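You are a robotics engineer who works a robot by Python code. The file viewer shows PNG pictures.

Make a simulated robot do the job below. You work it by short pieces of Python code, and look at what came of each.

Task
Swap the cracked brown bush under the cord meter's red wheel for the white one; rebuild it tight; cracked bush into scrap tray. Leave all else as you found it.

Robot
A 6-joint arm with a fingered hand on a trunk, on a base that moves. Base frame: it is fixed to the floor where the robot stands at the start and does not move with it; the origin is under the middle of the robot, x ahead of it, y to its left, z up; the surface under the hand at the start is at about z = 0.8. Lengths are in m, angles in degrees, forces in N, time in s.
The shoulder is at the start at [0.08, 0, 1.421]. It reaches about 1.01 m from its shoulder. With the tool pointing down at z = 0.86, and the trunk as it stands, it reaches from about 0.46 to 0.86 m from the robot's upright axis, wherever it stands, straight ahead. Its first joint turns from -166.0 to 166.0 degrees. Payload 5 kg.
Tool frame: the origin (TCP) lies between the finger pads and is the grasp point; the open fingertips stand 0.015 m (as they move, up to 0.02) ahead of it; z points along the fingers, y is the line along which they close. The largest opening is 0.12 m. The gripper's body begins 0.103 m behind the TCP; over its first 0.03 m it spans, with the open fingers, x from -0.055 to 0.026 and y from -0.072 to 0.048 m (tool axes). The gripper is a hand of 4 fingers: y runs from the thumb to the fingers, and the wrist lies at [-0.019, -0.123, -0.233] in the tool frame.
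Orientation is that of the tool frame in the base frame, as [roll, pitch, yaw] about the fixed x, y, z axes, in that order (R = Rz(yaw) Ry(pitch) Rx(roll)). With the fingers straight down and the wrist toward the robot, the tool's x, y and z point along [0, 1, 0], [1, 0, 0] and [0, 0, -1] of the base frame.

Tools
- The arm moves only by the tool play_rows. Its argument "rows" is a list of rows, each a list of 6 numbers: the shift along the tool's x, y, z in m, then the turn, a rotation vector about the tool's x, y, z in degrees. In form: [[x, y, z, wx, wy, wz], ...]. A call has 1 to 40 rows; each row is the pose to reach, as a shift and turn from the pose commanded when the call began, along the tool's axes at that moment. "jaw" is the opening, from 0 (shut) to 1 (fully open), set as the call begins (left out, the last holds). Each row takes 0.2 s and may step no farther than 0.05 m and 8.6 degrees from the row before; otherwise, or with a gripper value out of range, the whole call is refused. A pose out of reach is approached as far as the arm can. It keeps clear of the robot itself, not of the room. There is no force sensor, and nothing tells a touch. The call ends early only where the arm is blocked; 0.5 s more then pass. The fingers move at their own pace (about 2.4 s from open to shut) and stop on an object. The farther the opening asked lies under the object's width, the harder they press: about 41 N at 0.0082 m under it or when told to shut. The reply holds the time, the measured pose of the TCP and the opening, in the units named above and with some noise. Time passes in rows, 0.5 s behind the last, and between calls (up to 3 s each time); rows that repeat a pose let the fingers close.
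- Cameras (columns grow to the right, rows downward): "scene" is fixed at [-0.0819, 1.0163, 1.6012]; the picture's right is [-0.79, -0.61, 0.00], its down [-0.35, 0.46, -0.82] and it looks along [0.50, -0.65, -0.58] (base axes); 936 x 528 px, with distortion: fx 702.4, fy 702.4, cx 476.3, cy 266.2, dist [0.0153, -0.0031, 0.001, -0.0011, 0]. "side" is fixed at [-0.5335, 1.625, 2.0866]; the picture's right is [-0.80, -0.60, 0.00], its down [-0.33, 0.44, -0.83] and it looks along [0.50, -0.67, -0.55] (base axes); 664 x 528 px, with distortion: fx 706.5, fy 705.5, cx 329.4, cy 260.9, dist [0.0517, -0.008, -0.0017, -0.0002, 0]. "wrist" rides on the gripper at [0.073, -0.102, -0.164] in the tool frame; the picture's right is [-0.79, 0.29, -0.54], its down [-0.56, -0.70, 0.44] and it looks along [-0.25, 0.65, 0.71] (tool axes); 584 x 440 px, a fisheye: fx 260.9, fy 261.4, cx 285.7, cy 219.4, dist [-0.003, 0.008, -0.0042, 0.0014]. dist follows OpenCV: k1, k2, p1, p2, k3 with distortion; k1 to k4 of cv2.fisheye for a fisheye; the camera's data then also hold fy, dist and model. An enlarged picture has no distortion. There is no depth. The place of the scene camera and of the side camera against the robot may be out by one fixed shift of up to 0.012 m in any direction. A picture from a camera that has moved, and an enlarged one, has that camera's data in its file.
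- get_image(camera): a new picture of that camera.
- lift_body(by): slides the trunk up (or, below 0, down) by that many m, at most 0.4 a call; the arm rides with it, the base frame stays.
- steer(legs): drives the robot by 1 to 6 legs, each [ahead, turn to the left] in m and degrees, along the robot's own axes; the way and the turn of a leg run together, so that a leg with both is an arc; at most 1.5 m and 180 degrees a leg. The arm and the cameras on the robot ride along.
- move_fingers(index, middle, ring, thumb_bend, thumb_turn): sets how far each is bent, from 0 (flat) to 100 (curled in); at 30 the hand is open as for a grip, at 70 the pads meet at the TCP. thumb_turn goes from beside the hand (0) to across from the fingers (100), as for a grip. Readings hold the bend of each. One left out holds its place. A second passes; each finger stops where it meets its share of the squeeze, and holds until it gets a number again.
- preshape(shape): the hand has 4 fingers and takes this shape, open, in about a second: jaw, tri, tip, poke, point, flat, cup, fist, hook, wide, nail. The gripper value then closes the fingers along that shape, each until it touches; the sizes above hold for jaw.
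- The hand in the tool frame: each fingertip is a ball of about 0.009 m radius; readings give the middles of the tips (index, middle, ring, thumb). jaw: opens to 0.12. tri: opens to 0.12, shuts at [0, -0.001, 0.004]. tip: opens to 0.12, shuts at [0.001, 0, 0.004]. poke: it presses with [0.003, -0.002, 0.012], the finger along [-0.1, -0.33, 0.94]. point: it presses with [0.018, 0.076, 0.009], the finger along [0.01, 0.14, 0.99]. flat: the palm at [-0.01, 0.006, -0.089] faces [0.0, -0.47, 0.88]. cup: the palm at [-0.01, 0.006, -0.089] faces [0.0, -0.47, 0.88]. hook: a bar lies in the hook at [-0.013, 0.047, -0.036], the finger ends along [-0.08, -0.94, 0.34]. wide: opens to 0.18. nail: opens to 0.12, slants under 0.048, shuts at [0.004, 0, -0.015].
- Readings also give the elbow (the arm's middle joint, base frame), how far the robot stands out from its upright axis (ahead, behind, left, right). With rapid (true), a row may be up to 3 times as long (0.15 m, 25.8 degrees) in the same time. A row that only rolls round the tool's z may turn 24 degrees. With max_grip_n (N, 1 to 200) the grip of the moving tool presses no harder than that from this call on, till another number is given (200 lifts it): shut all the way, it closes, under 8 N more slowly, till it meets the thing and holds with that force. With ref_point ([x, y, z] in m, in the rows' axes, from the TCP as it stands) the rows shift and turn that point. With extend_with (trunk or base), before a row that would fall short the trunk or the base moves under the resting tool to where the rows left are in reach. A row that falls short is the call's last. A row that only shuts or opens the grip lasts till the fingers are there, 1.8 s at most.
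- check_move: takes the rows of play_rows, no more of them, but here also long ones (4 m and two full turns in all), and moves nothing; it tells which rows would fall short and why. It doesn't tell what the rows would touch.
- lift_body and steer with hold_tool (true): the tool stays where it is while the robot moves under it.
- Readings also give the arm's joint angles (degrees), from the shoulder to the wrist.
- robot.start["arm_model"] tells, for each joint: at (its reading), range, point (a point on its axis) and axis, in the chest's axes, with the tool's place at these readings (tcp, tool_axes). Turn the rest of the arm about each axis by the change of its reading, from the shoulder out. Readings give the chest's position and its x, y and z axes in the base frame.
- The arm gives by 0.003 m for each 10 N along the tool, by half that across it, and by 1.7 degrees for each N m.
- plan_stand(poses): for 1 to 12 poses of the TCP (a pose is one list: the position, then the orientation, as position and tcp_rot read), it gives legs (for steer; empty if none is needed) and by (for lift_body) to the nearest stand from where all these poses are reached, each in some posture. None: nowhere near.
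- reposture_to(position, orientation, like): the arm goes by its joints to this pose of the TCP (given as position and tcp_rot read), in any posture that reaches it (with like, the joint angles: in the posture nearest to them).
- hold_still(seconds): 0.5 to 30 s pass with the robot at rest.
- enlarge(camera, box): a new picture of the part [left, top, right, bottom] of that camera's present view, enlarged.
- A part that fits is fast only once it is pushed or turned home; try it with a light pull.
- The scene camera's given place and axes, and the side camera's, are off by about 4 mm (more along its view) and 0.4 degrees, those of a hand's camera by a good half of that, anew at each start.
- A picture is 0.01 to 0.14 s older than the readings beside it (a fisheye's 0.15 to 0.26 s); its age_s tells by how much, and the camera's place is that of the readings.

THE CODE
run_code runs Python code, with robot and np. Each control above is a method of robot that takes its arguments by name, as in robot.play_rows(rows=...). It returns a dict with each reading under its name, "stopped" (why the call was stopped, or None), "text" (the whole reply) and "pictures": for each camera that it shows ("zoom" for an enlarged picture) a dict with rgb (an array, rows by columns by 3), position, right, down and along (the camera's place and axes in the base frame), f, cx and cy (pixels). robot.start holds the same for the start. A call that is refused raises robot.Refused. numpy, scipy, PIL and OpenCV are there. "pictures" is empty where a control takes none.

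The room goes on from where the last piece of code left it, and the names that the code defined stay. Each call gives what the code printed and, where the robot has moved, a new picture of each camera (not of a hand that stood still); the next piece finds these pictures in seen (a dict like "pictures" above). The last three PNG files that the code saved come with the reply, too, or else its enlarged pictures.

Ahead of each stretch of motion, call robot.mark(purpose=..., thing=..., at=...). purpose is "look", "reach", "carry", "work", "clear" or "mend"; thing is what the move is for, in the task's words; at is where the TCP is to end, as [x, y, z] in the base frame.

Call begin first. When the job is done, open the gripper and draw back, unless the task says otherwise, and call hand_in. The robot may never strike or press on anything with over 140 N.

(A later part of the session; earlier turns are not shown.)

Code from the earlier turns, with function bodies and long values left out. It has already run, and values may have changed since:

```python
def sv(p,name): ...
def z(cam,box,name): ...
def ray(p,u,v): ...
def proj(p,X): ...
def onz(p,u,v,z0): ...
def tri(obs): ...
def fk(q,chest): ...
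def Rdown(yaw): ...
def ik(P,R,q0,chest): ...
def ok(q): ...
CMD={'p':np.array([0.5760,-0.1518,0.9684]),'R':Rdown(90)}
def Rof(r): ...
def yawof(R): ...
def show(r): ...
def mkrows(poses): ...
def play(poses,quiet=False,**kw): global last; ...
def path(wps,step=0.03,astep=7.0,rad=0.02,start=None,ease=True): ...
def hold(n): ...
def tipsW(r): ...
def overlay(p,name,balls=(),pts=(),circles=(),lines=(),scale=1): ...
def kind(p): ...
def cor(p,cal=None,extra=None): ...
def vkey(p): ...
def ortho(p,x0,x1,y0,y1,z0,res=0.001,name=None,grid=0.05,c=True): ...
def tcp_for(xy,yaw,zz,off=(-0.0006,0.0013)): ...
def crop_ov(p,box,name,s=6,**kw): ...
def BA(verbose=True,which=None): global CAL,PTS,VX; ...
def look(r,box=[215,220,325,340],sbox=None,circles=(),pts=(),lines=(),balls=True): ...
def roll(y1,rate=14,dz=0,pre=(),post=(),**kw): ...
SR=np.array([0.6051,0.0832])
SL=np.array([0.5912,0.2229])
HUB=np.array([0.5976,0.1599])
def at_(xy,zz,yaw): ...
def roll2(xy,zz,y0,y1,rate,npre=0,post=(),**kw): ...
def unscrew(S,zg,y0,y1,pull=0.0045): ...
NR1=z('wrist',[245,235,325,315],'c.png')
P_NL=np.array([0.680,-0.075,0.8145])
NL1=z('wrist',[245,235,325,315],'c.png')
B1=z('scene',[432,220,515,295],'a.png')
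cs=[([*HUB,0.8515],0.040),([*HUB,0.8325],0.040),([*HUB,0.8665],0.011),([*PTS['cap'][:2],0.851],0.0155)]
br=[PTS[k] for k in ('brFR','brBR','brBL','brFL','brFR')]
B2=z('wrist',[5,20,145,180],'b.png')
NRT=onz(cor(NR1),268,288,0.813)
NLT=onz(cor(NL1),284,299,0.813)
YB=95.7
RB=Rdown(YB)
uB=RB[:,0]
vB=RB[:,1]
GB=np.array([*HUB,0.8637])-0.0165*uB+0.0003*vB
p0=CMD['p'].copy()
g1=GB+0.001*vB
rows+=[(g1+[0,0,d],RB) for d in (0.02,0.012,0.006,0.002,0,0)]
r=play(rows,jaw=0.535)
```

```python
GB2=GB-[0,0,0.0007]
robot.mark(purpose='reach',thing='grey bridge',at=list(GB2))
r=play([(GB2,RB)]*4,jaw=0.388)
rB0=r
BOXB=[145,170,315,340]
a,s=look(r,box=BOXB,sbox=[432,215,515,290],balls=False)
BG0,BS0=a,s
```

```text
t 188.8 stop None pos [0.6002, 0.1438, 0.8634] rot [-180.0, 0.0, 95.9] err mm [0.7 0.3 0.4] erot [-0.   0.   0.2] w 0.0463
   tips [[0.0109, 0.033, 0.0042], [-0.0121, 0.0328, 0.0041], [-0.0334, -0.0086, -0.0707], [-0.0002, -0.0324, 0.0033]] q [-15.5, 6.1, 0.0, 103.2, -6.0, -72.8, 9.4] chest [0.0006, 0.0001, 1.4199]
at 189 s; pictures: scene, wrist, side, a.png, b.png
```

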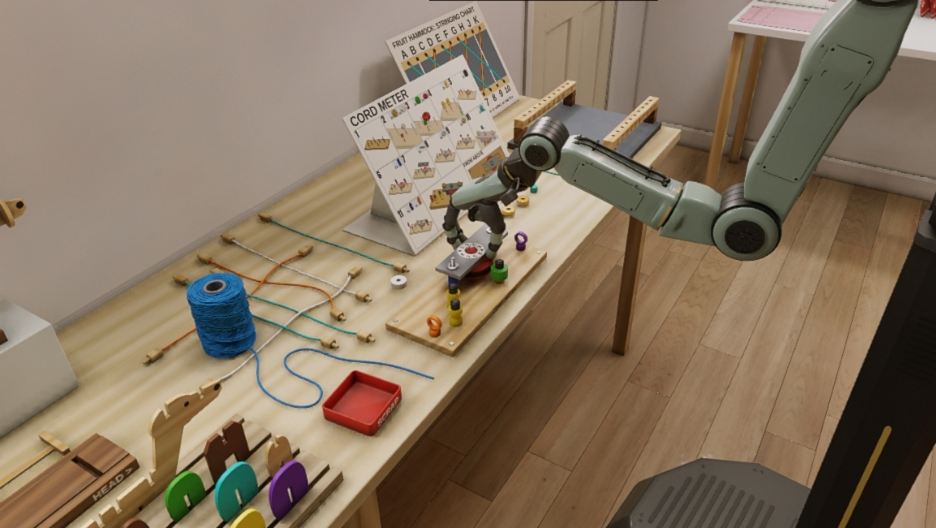

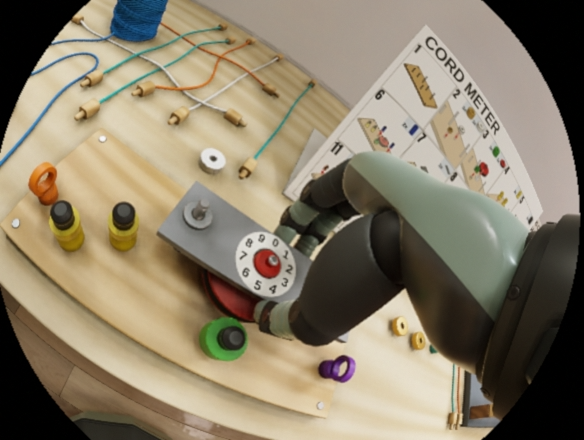

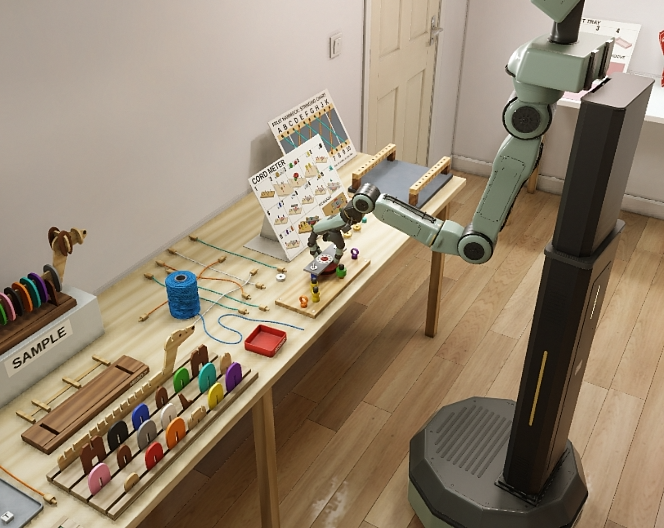

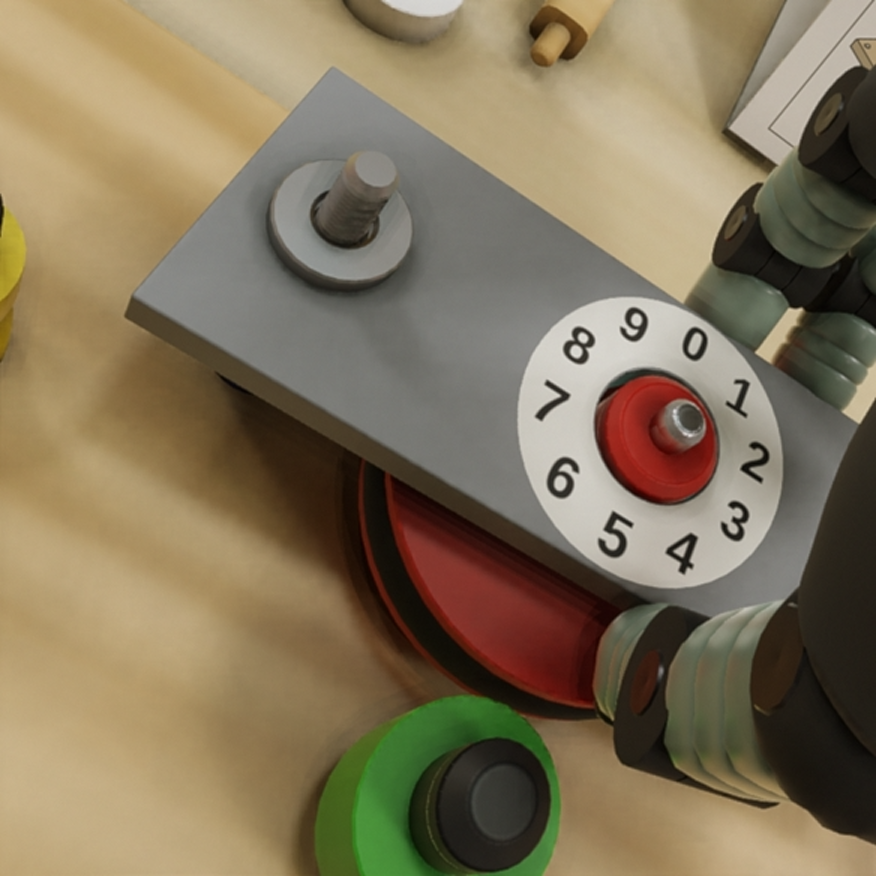

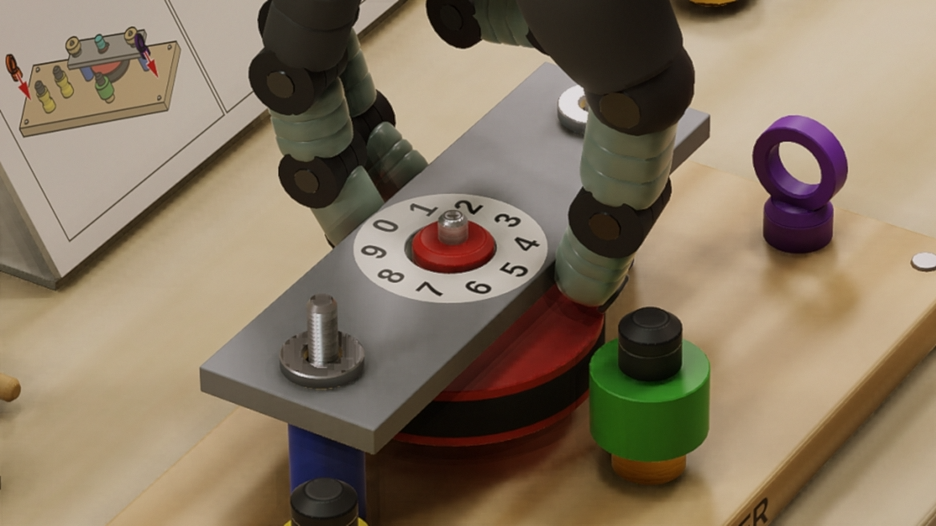

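```python
robot.mark(purpose='carry',thing='grey bridge with its washers, off the studs',at=list(GB2+[0,0,0.038]))
r=play([(GB2+[0,0,d],RB) for d in (0.0015,0.004,0.008,0.012,0.016,0.020,0.024,0.028,0.032,0.0355,0.0375,0.038)])
a,s=look(r,box=BOXB,sbox=[432,200,515,280],balls=False)
BG1,BS1,rB1=a,s,r
```

```text
t 191.5 stop None pos [0.5992, 0.1434, 0.8995] rot [-180.0, 0.0, 95.8] err mm [-0.3 -0.1 -1.5] erot [-0.   0.   0.1] w 0.0486
   tips [[0.0105, 0.0341, 0.0051], [-0.0113, 0.0346, 0.0052], [-0.0334, -0.0044, -0.0777], [0.0002, -0.0349, 0.0029]] q [-15.5, 7.4, 0.0, 108.0, -5.8, -78.9, 8.8] chest [0.0008, 0.0, 1.4199]
at 192 s; pictures: scene, wrist, side, a.png, b.png
```

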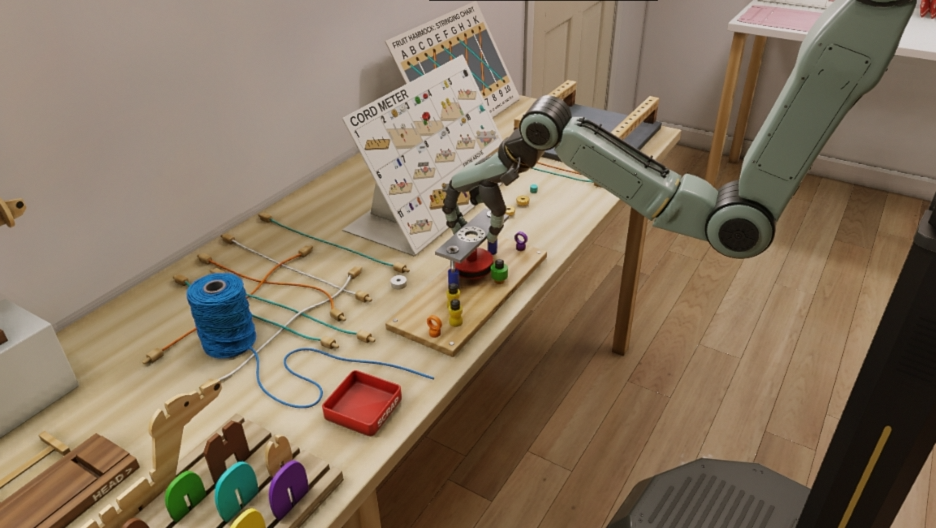

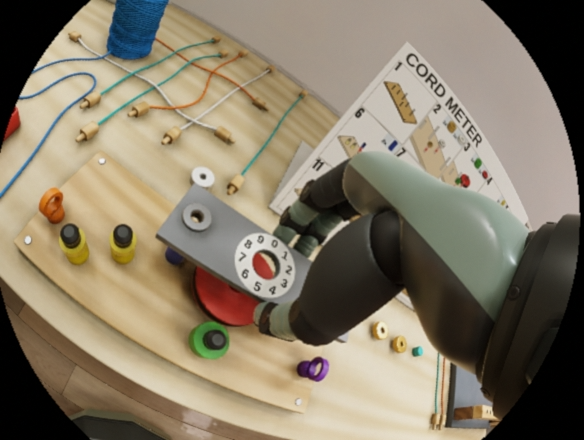

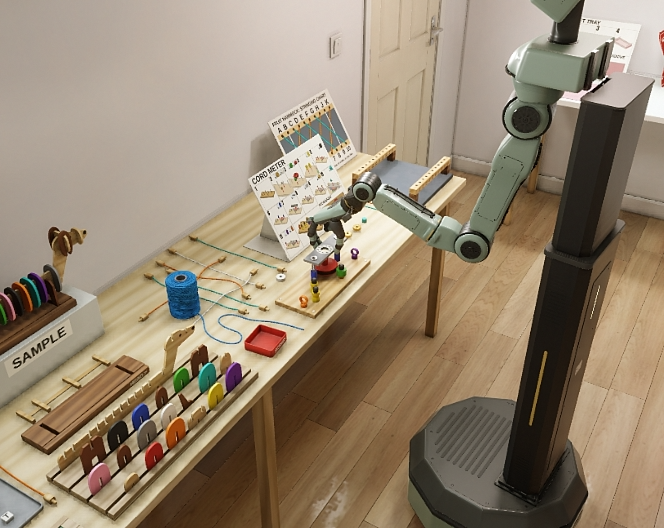

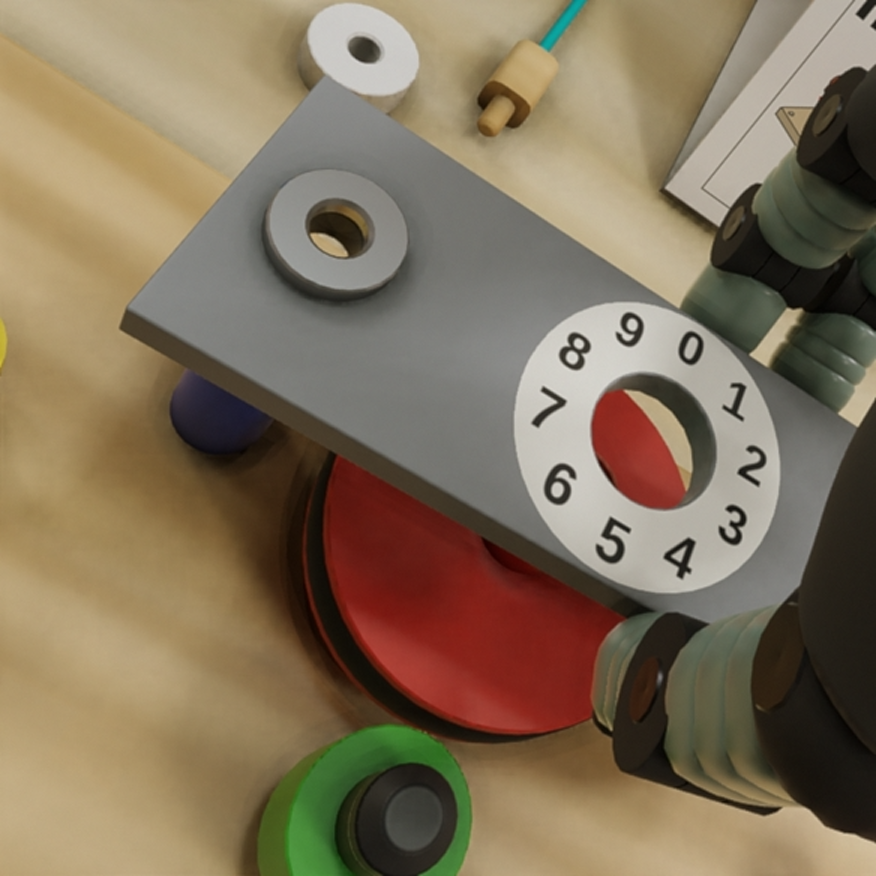

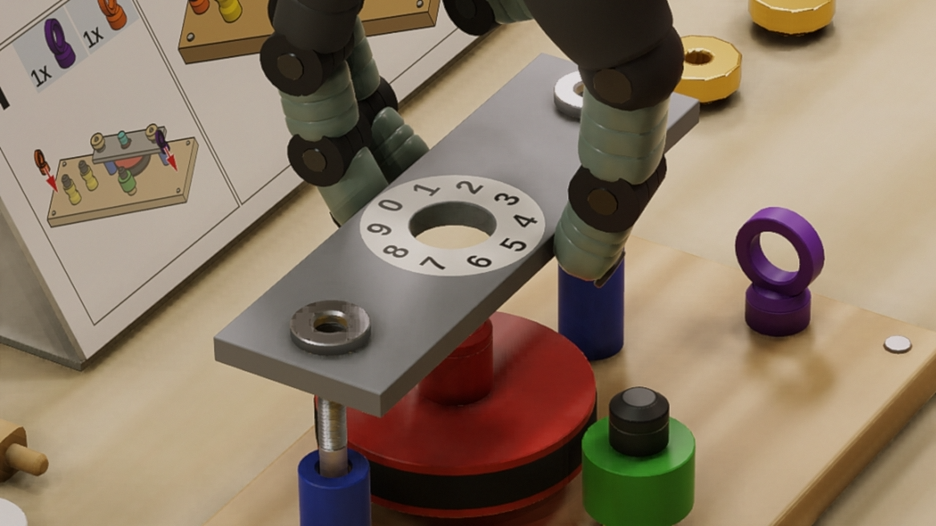

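```python
PB=np.array([0.6795,-0.100,0.8208])
robot.mark(purpose='carry',thing='grey bridge, to rest on the two nuts',at=list(PB))
rows=path([(GB2+[0,0,0.055],RB),([0.665,0.02,0.912],RB),(PB+[0,0,0.05],RB),(PB+[0,0,0.011],RB)],step=0.022,rad=0.04)
rows+=[(PB+[0,0,d],RB) for d in (0.007,0.004,0.002,0.0005,0)]
r=play(rows)
a,s=look(r,box=BOXB,sbox=[465,175,560,240],balls=False)
```

```text
t 195.8 stop None pos [0.6801, -0.0991, 0.8213] rot [-179.9, 0.2, 95.5] err mm [0.6 0.9 0.5] erot [-0.2  0.1 -0.2] w 0.049
   tips [[0.012, 0.0334, 0.0047], [-0.0116, 0.0346, 0.0055], [-0.0334, -0.0044, -0.0777], [0.0002, -0.0349, 0.0029]] q [15.2, 16.8, 0.0, 81.8, 13.5, -63.9, -22.9] chest [0.0009, -0.0001, 1.4199]
at 196 s; pictures: scene, wrist, side, a.png, b.png
```

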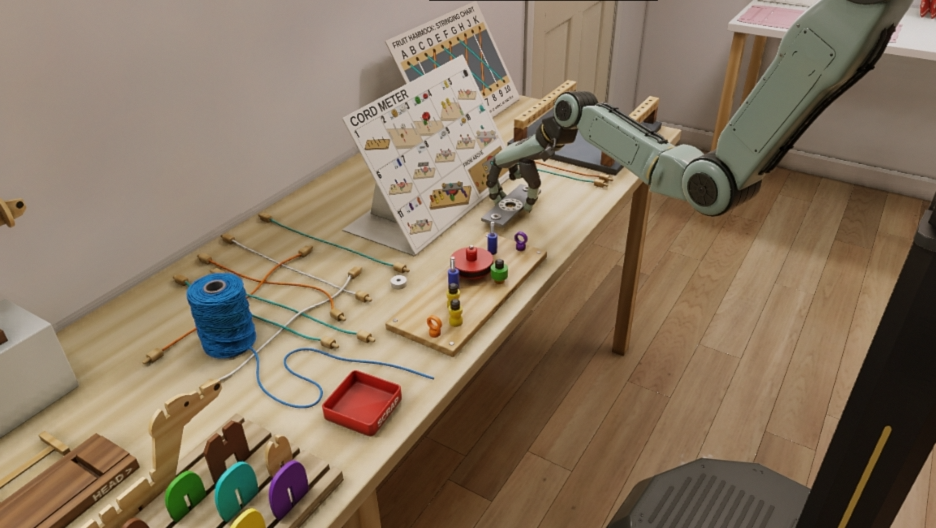

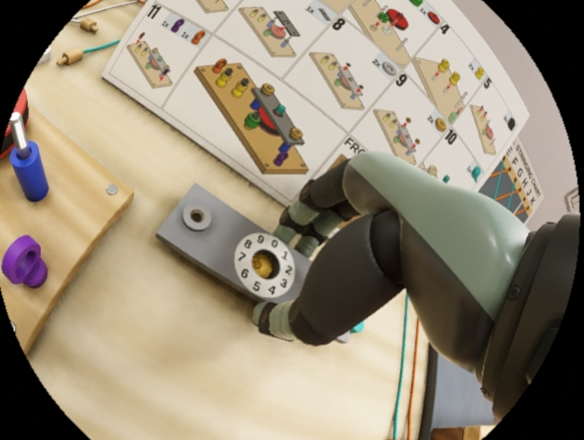

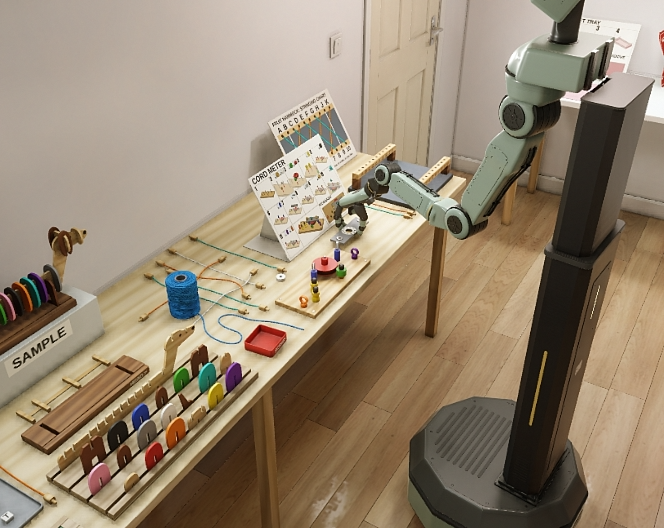

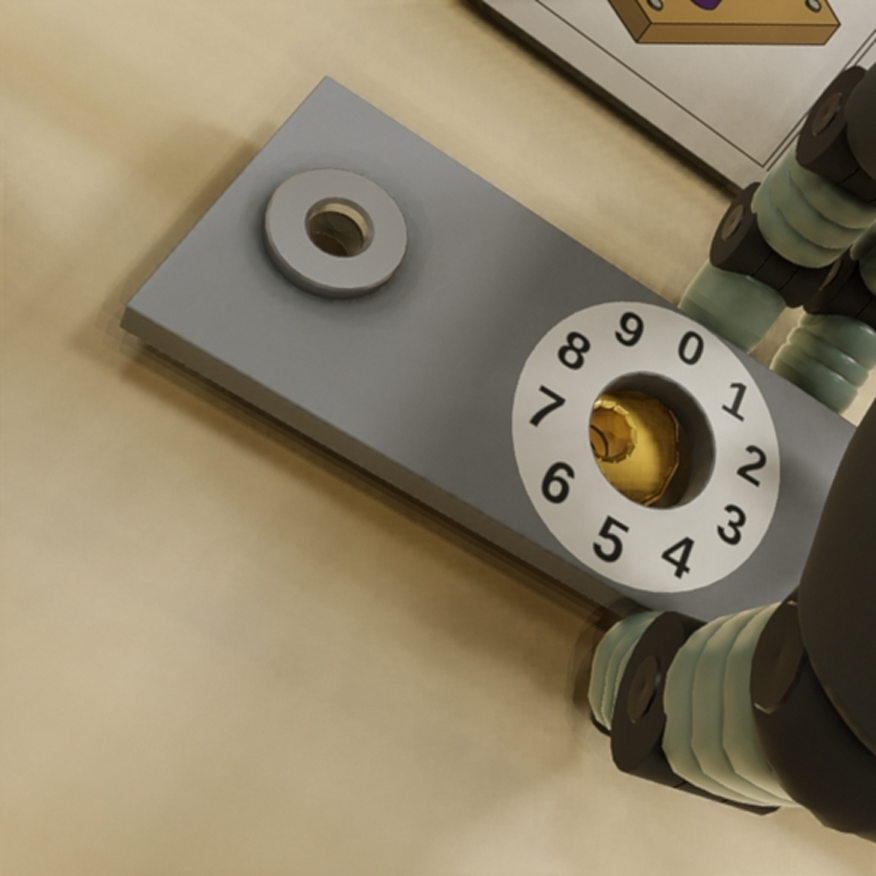

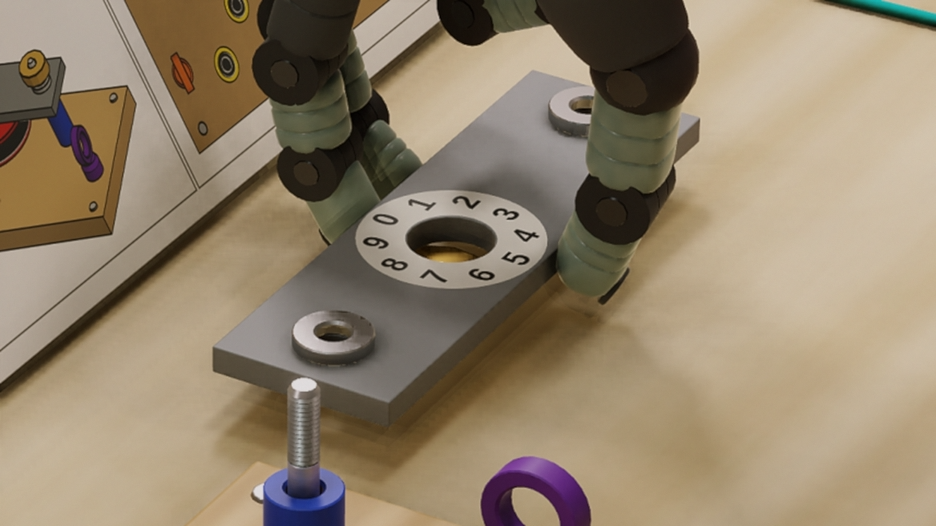

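```python
PB2=PB-[0,0,0.0013]
r=play([(PB2,RB)])
robot.mark(purpose='clear',thing='grey bridge',at=list(PB2+[0,0,0.05]))
r=play(hold(1),jaw=0.54)
a,s=look(r,box=BOXB,sbox=[465,175,560,240],balls=False)
BG2,BS2,rB2=a,s,r
W2=z('scene',[440,232,510,295],'c.png')
overlay(cor(W2),'c.png',circles=[([*HUB,0.845],0.041),([*HUB,0.828],0.041),([*HUB,0.8665],0.011),([*HUB,0.845],0.011)],scale=1.3)
```

```text
t 196.5 stop None pos [0.6797, -0.099, 0.8208] rot [180.0, 0.2, 95.5] err mm [0.2 1.  1.3] erot [-0.2 -0.  -0.2] w 0.0491
   tips [[0.012, 0.0334, 0.0047], [-0.0104, 0.0341, 0.004], [-0.0334, -0.0044, -0.0777], [0.0, -0.0341, 0.0042]] q [15.2, 16.7, 0.0, 81.7, 13.6, -63.8, -23.0] chest [0.0007, 0.0001, 1.4199]
t 197.9 stop None pos [0.6787, -0.0994, 0.8194] rot [-179.9, 0.2, 95.5] err mm [-0.8  0.6 -0.1] erot [-0.2  0.1 -0.2] w 0.0651
   tips [[0.0104, 0.0417, 0.0049], [-0.01, 0.042, 0.0032], [-0.0326, -0.0077, -0.067], [0.0002, -0.043, 0.0042]] q [15.1, 16.7, 0.0, 81.5, 13.5, -63.6, -23.0] chest [0.0008, -0.0001, 1.4199]
at 198 s; pictures: scene, wrist, side, a.png, b.png, c.png
```

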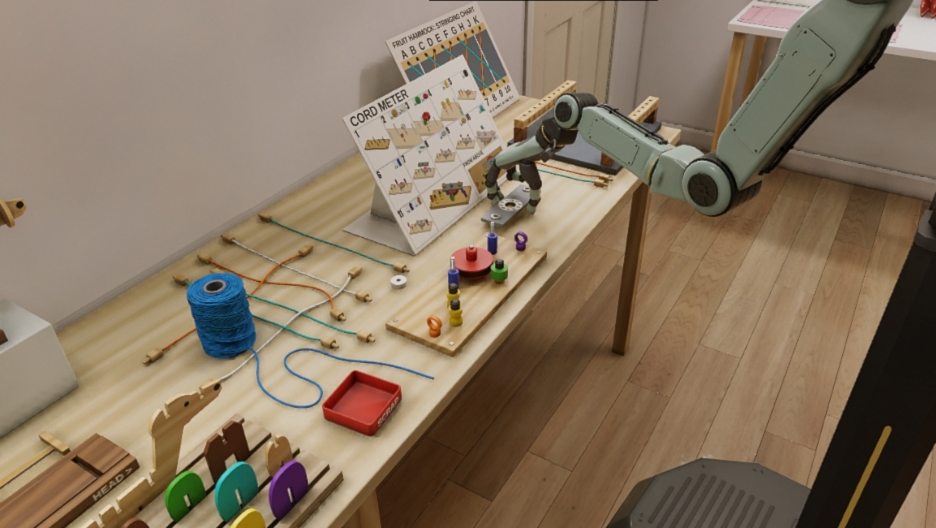

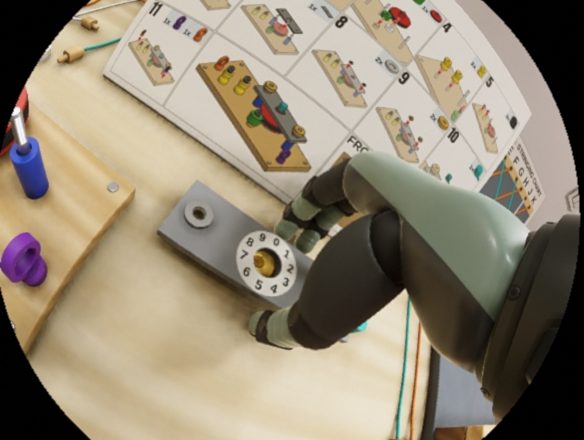

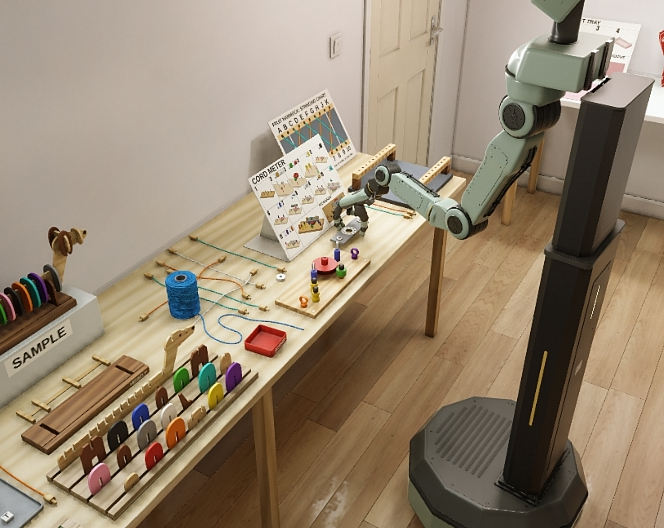

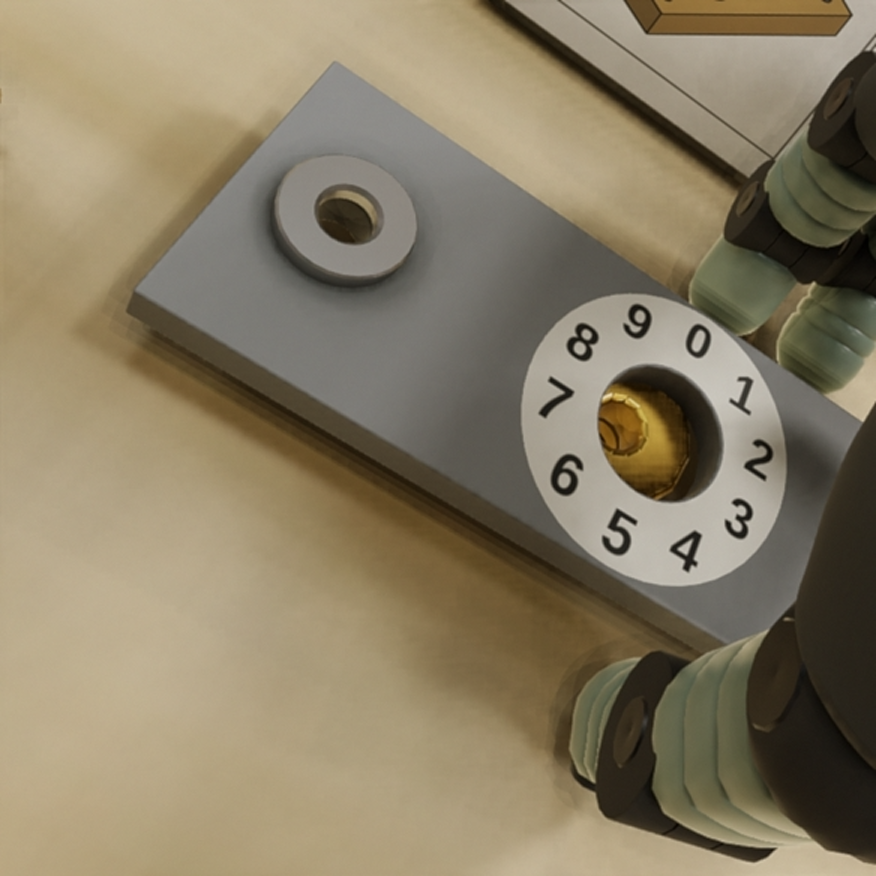

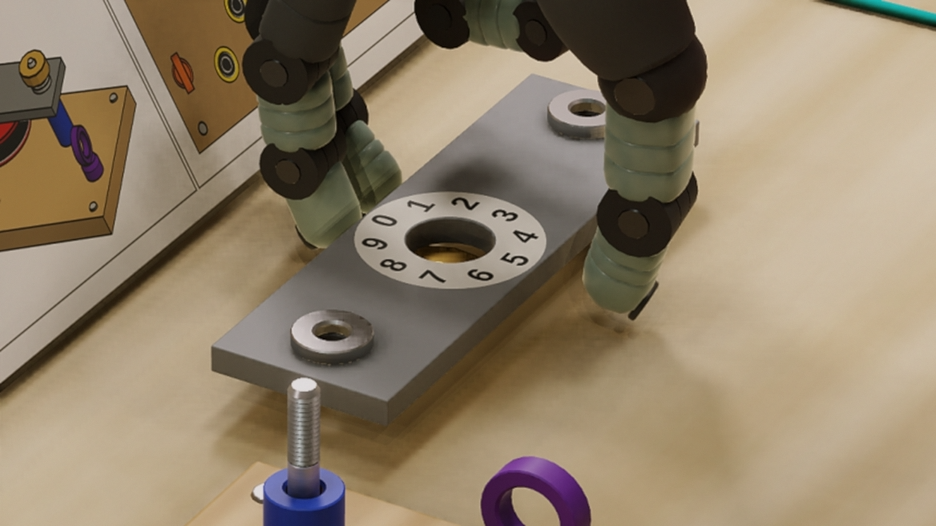

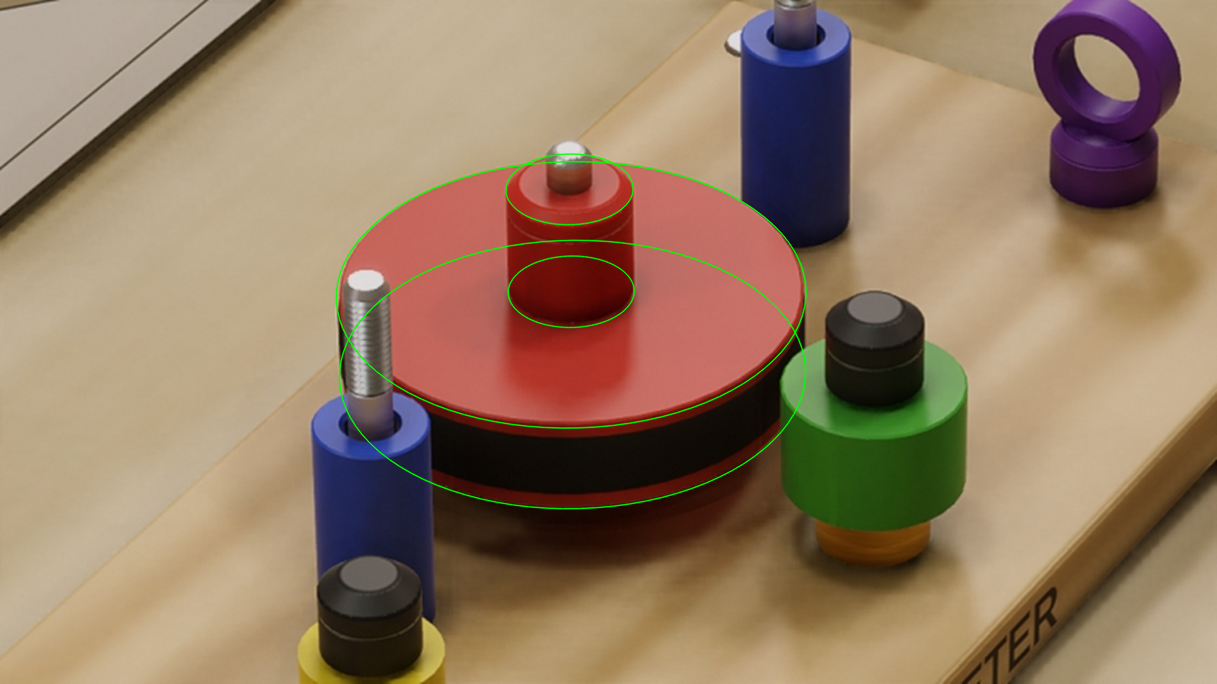

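```python
HOFF=(-0.0005,0.0010)
GW=tcp_for(HUB,YB,0.863,HOFF)
robot.mark(purpose='reach',thing='red wheel, by its hub',at=list(GW))
p0=CMD['p'].copy()
rows=[(p0+[0,0,d],RB) for d in (0.006,0.018)]
r=play(rows,quiet=True) if False else None
rows+=path([(p0+[0,0,0.06],RB),([0.645,0.03,0.925],RB),(GW+[0,0,0.062],RB),(GW+[0,0,0.032],RB)],step=0.033,rad=0.035,start=rows[-1])
rows+=[(GW+[0,0,d],RB) for d in (0.022,0.013,0.006,0.002,0,0)]
# the fingers stay open till they are above the bridge, then narrow on the way
r=play(rows[:4],quiet=True) if False else None
r=play(rows)
a,s=look(r,box=[205,210,345,350],balls=True,circles=[([*HUB,0.8665],0.011)])
```

```text
t 202.4 stop None pos [0.5969, 0.1612, 0.8632] rot [-179.8, 0.2, 95.5] err mm [0.3 0.9 0.2] erot [-0.2  0.2 -0.2] w 0.0635
   tips [[0.0104, 0.0417, 0.0049], [-0.01, 0.042, 0.0032], [-0.0335, -0.0094, -0.0657], [0.0002, -0.0402, 0.0033]] q [-18.2, 6.3, 0.0, 103.0, -8.2, -73.3, 12.5] chest [0.0009, 0.0001, 1.4199]
at 202 s; pictures: scene, wrist, side, a.png, b.png
```

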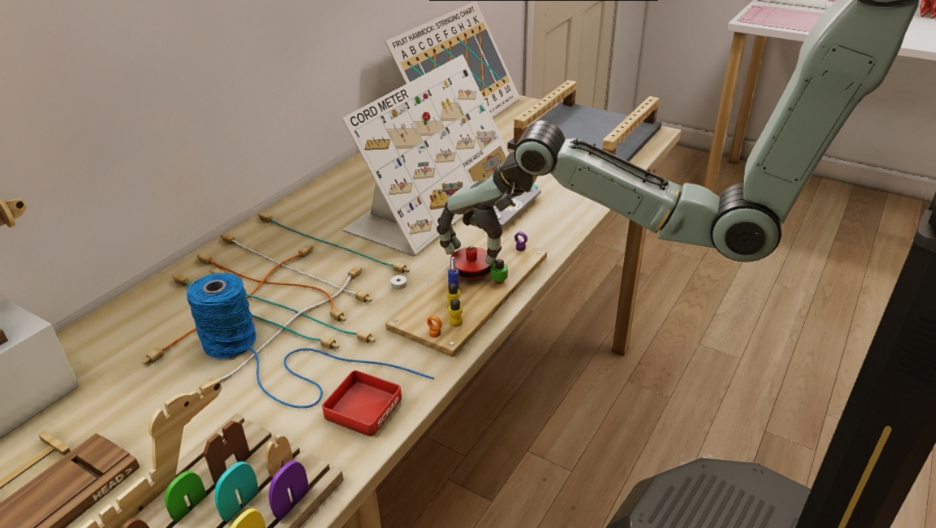

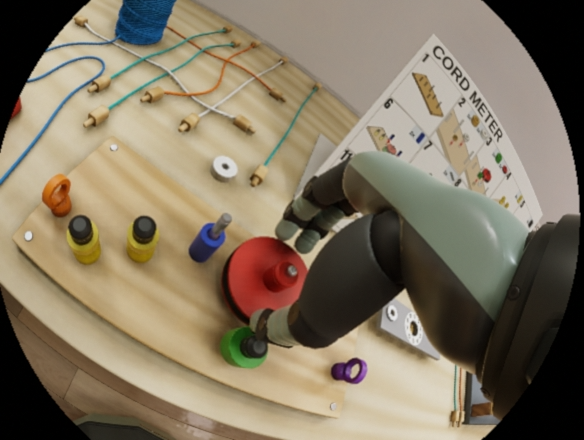

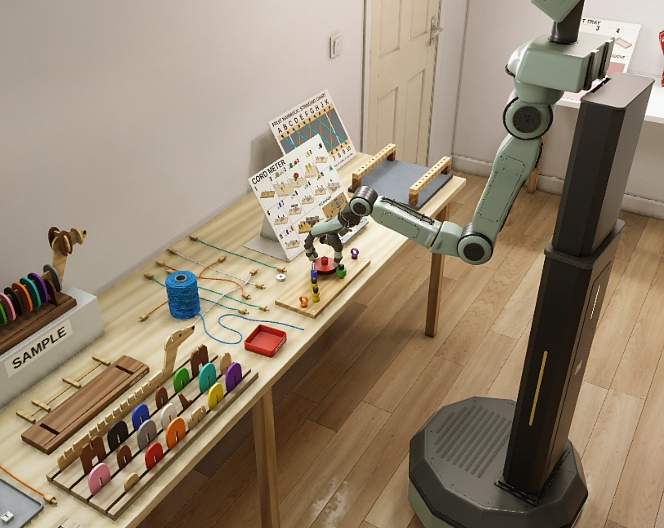

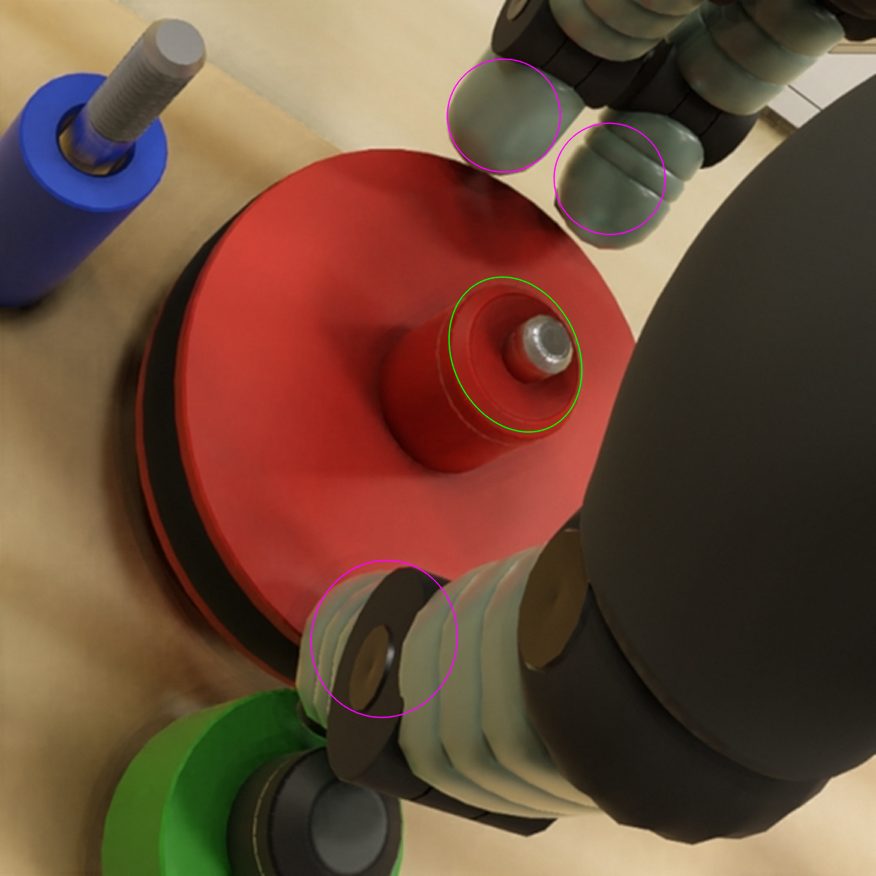

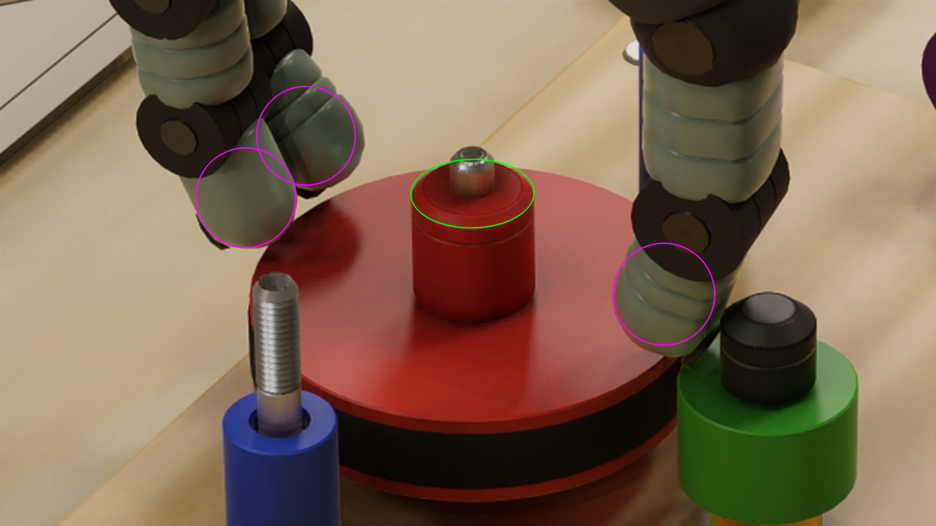

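```python
GW2=GW+[0,-0.0008,0]
r=play([(GW2,RB)]*6,jaw=0.098)
BOXW=[205,210,345,350]
a,s=look(r,box=BOXW,sbox=[440,232,510,295],balls=False,circles=[([*HUB,0.846],0.041),(PTS['cap'],0.005)])
WG0,WS0,rW0=a,s,r
```

```text
t 205.3 stop None pos [0.5958, 0.1599, 0.863] rot [-179.9, 0.2, 95.5] err mm [-0.8  0.4  0. ] erot [-0.2  0.1 -0.2] w 0.0161
   tips [[0.011, 0.015, 0.004], [-0.0119, 0.015, 0.0029], [-0.0329, -0.0048, -0.0776], [0.0009, -0.0145, 0.002]] q [-18.2, 6.2, 0.0, 103.0, -8.1, -73.1, 12.4] chest [0.0005, 0.0001, 1.4199]
at 205 s; pictures: scene, wrist, side, a.png, b.png
```

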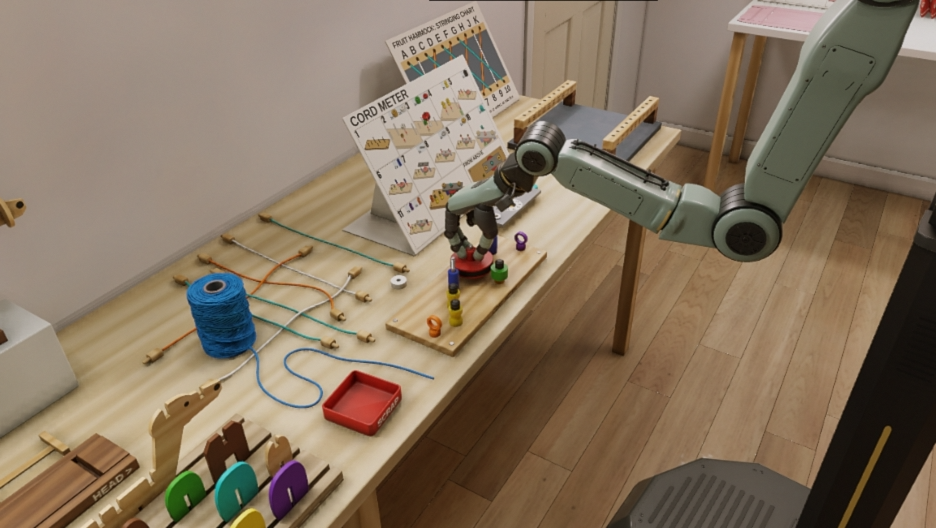

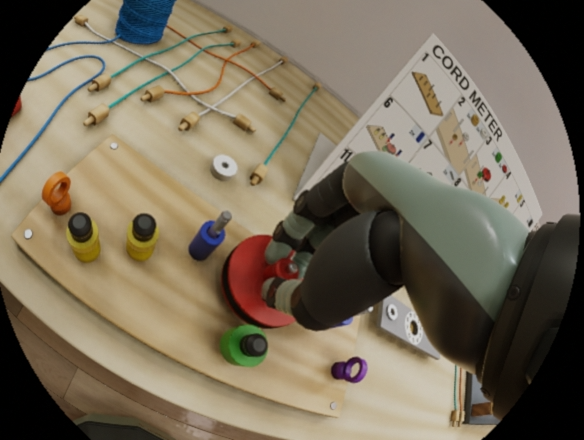

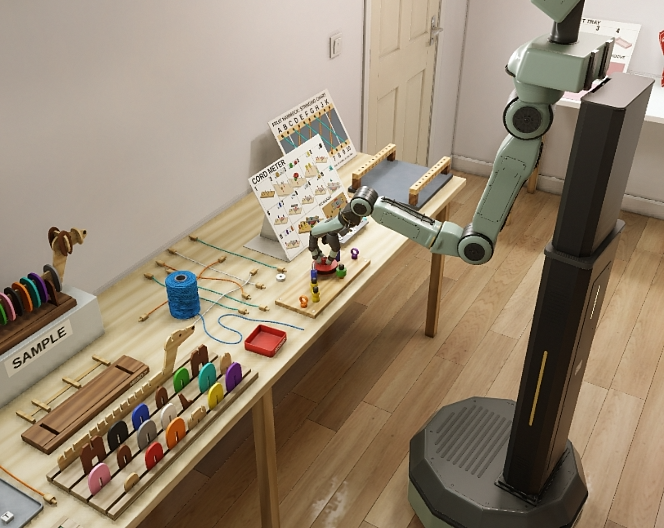

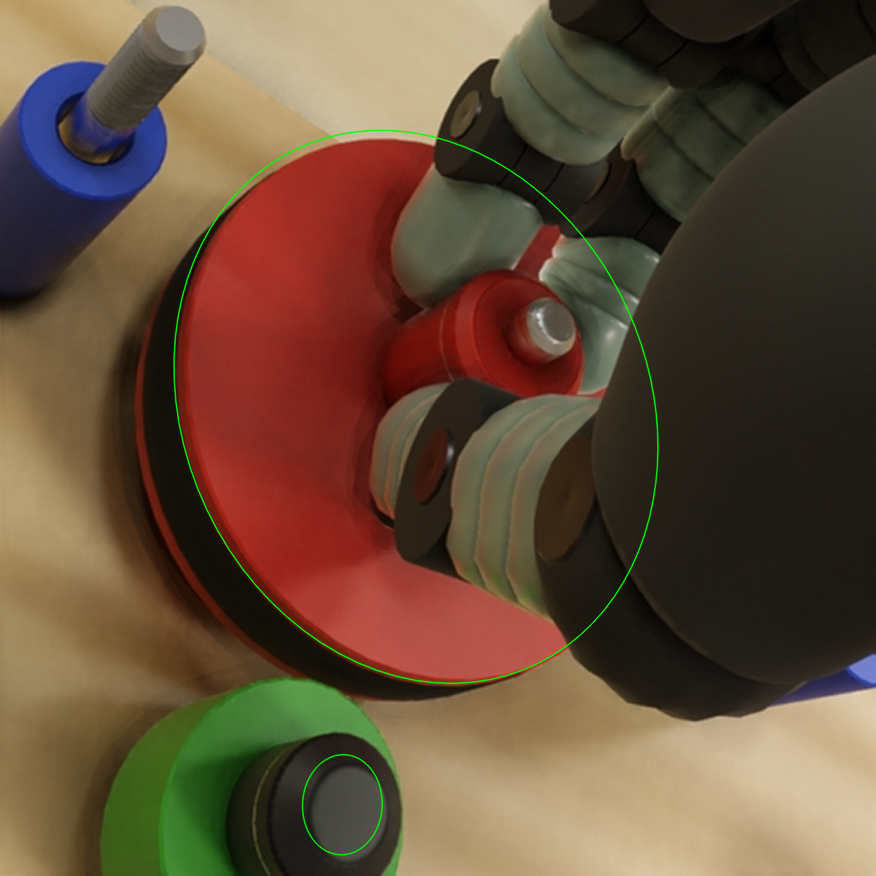

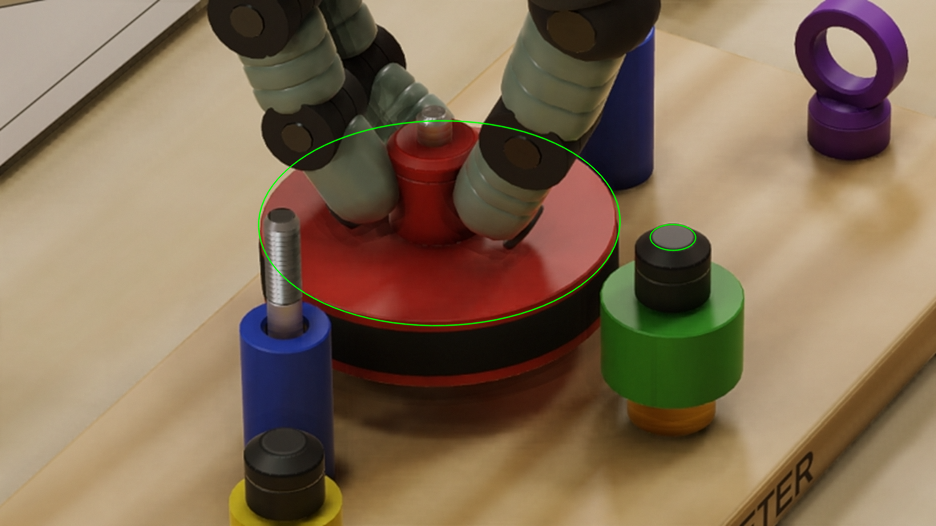

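```python
robot.mark(purpose='carry',thing='red wheel, off its axle',at=list(GW2+[0,0,0.068]))
r=play([(GW2+[0,0,d],RB) for d in (0.002,0.006,0.012,0.019,0.027,0.036,0.046,0.056,0.064,0.068)])
a,s=look(r,box=BOXW,sbox=[435,205,515,295],balls=False)
WG1,WS1,rW1=a,s,r
```

```text
t 207.8 stop None pos [0.595, 0.1599, 0.9306] rot [180.0, 0.2, 95.5] err mm [-1.6  0.4 -0.4] erot [-0.2 -0.  -0.2] w 0.0148
   tips [[0.0126, 0.014, 0.0045], [-0.0104, 0.0158, 0.0024], [-0.0329, -0.0048, -0.0776], [-0.0002, -0.014, 0.0026]] q [-18.2, 9.2, 0.0, 111.2, -7.8, -84.0, 10.8] chest [0.0009, 0.0001, 1.4199]
at 208 s; pictures: scene, wrist, side, a.png, b.png
```

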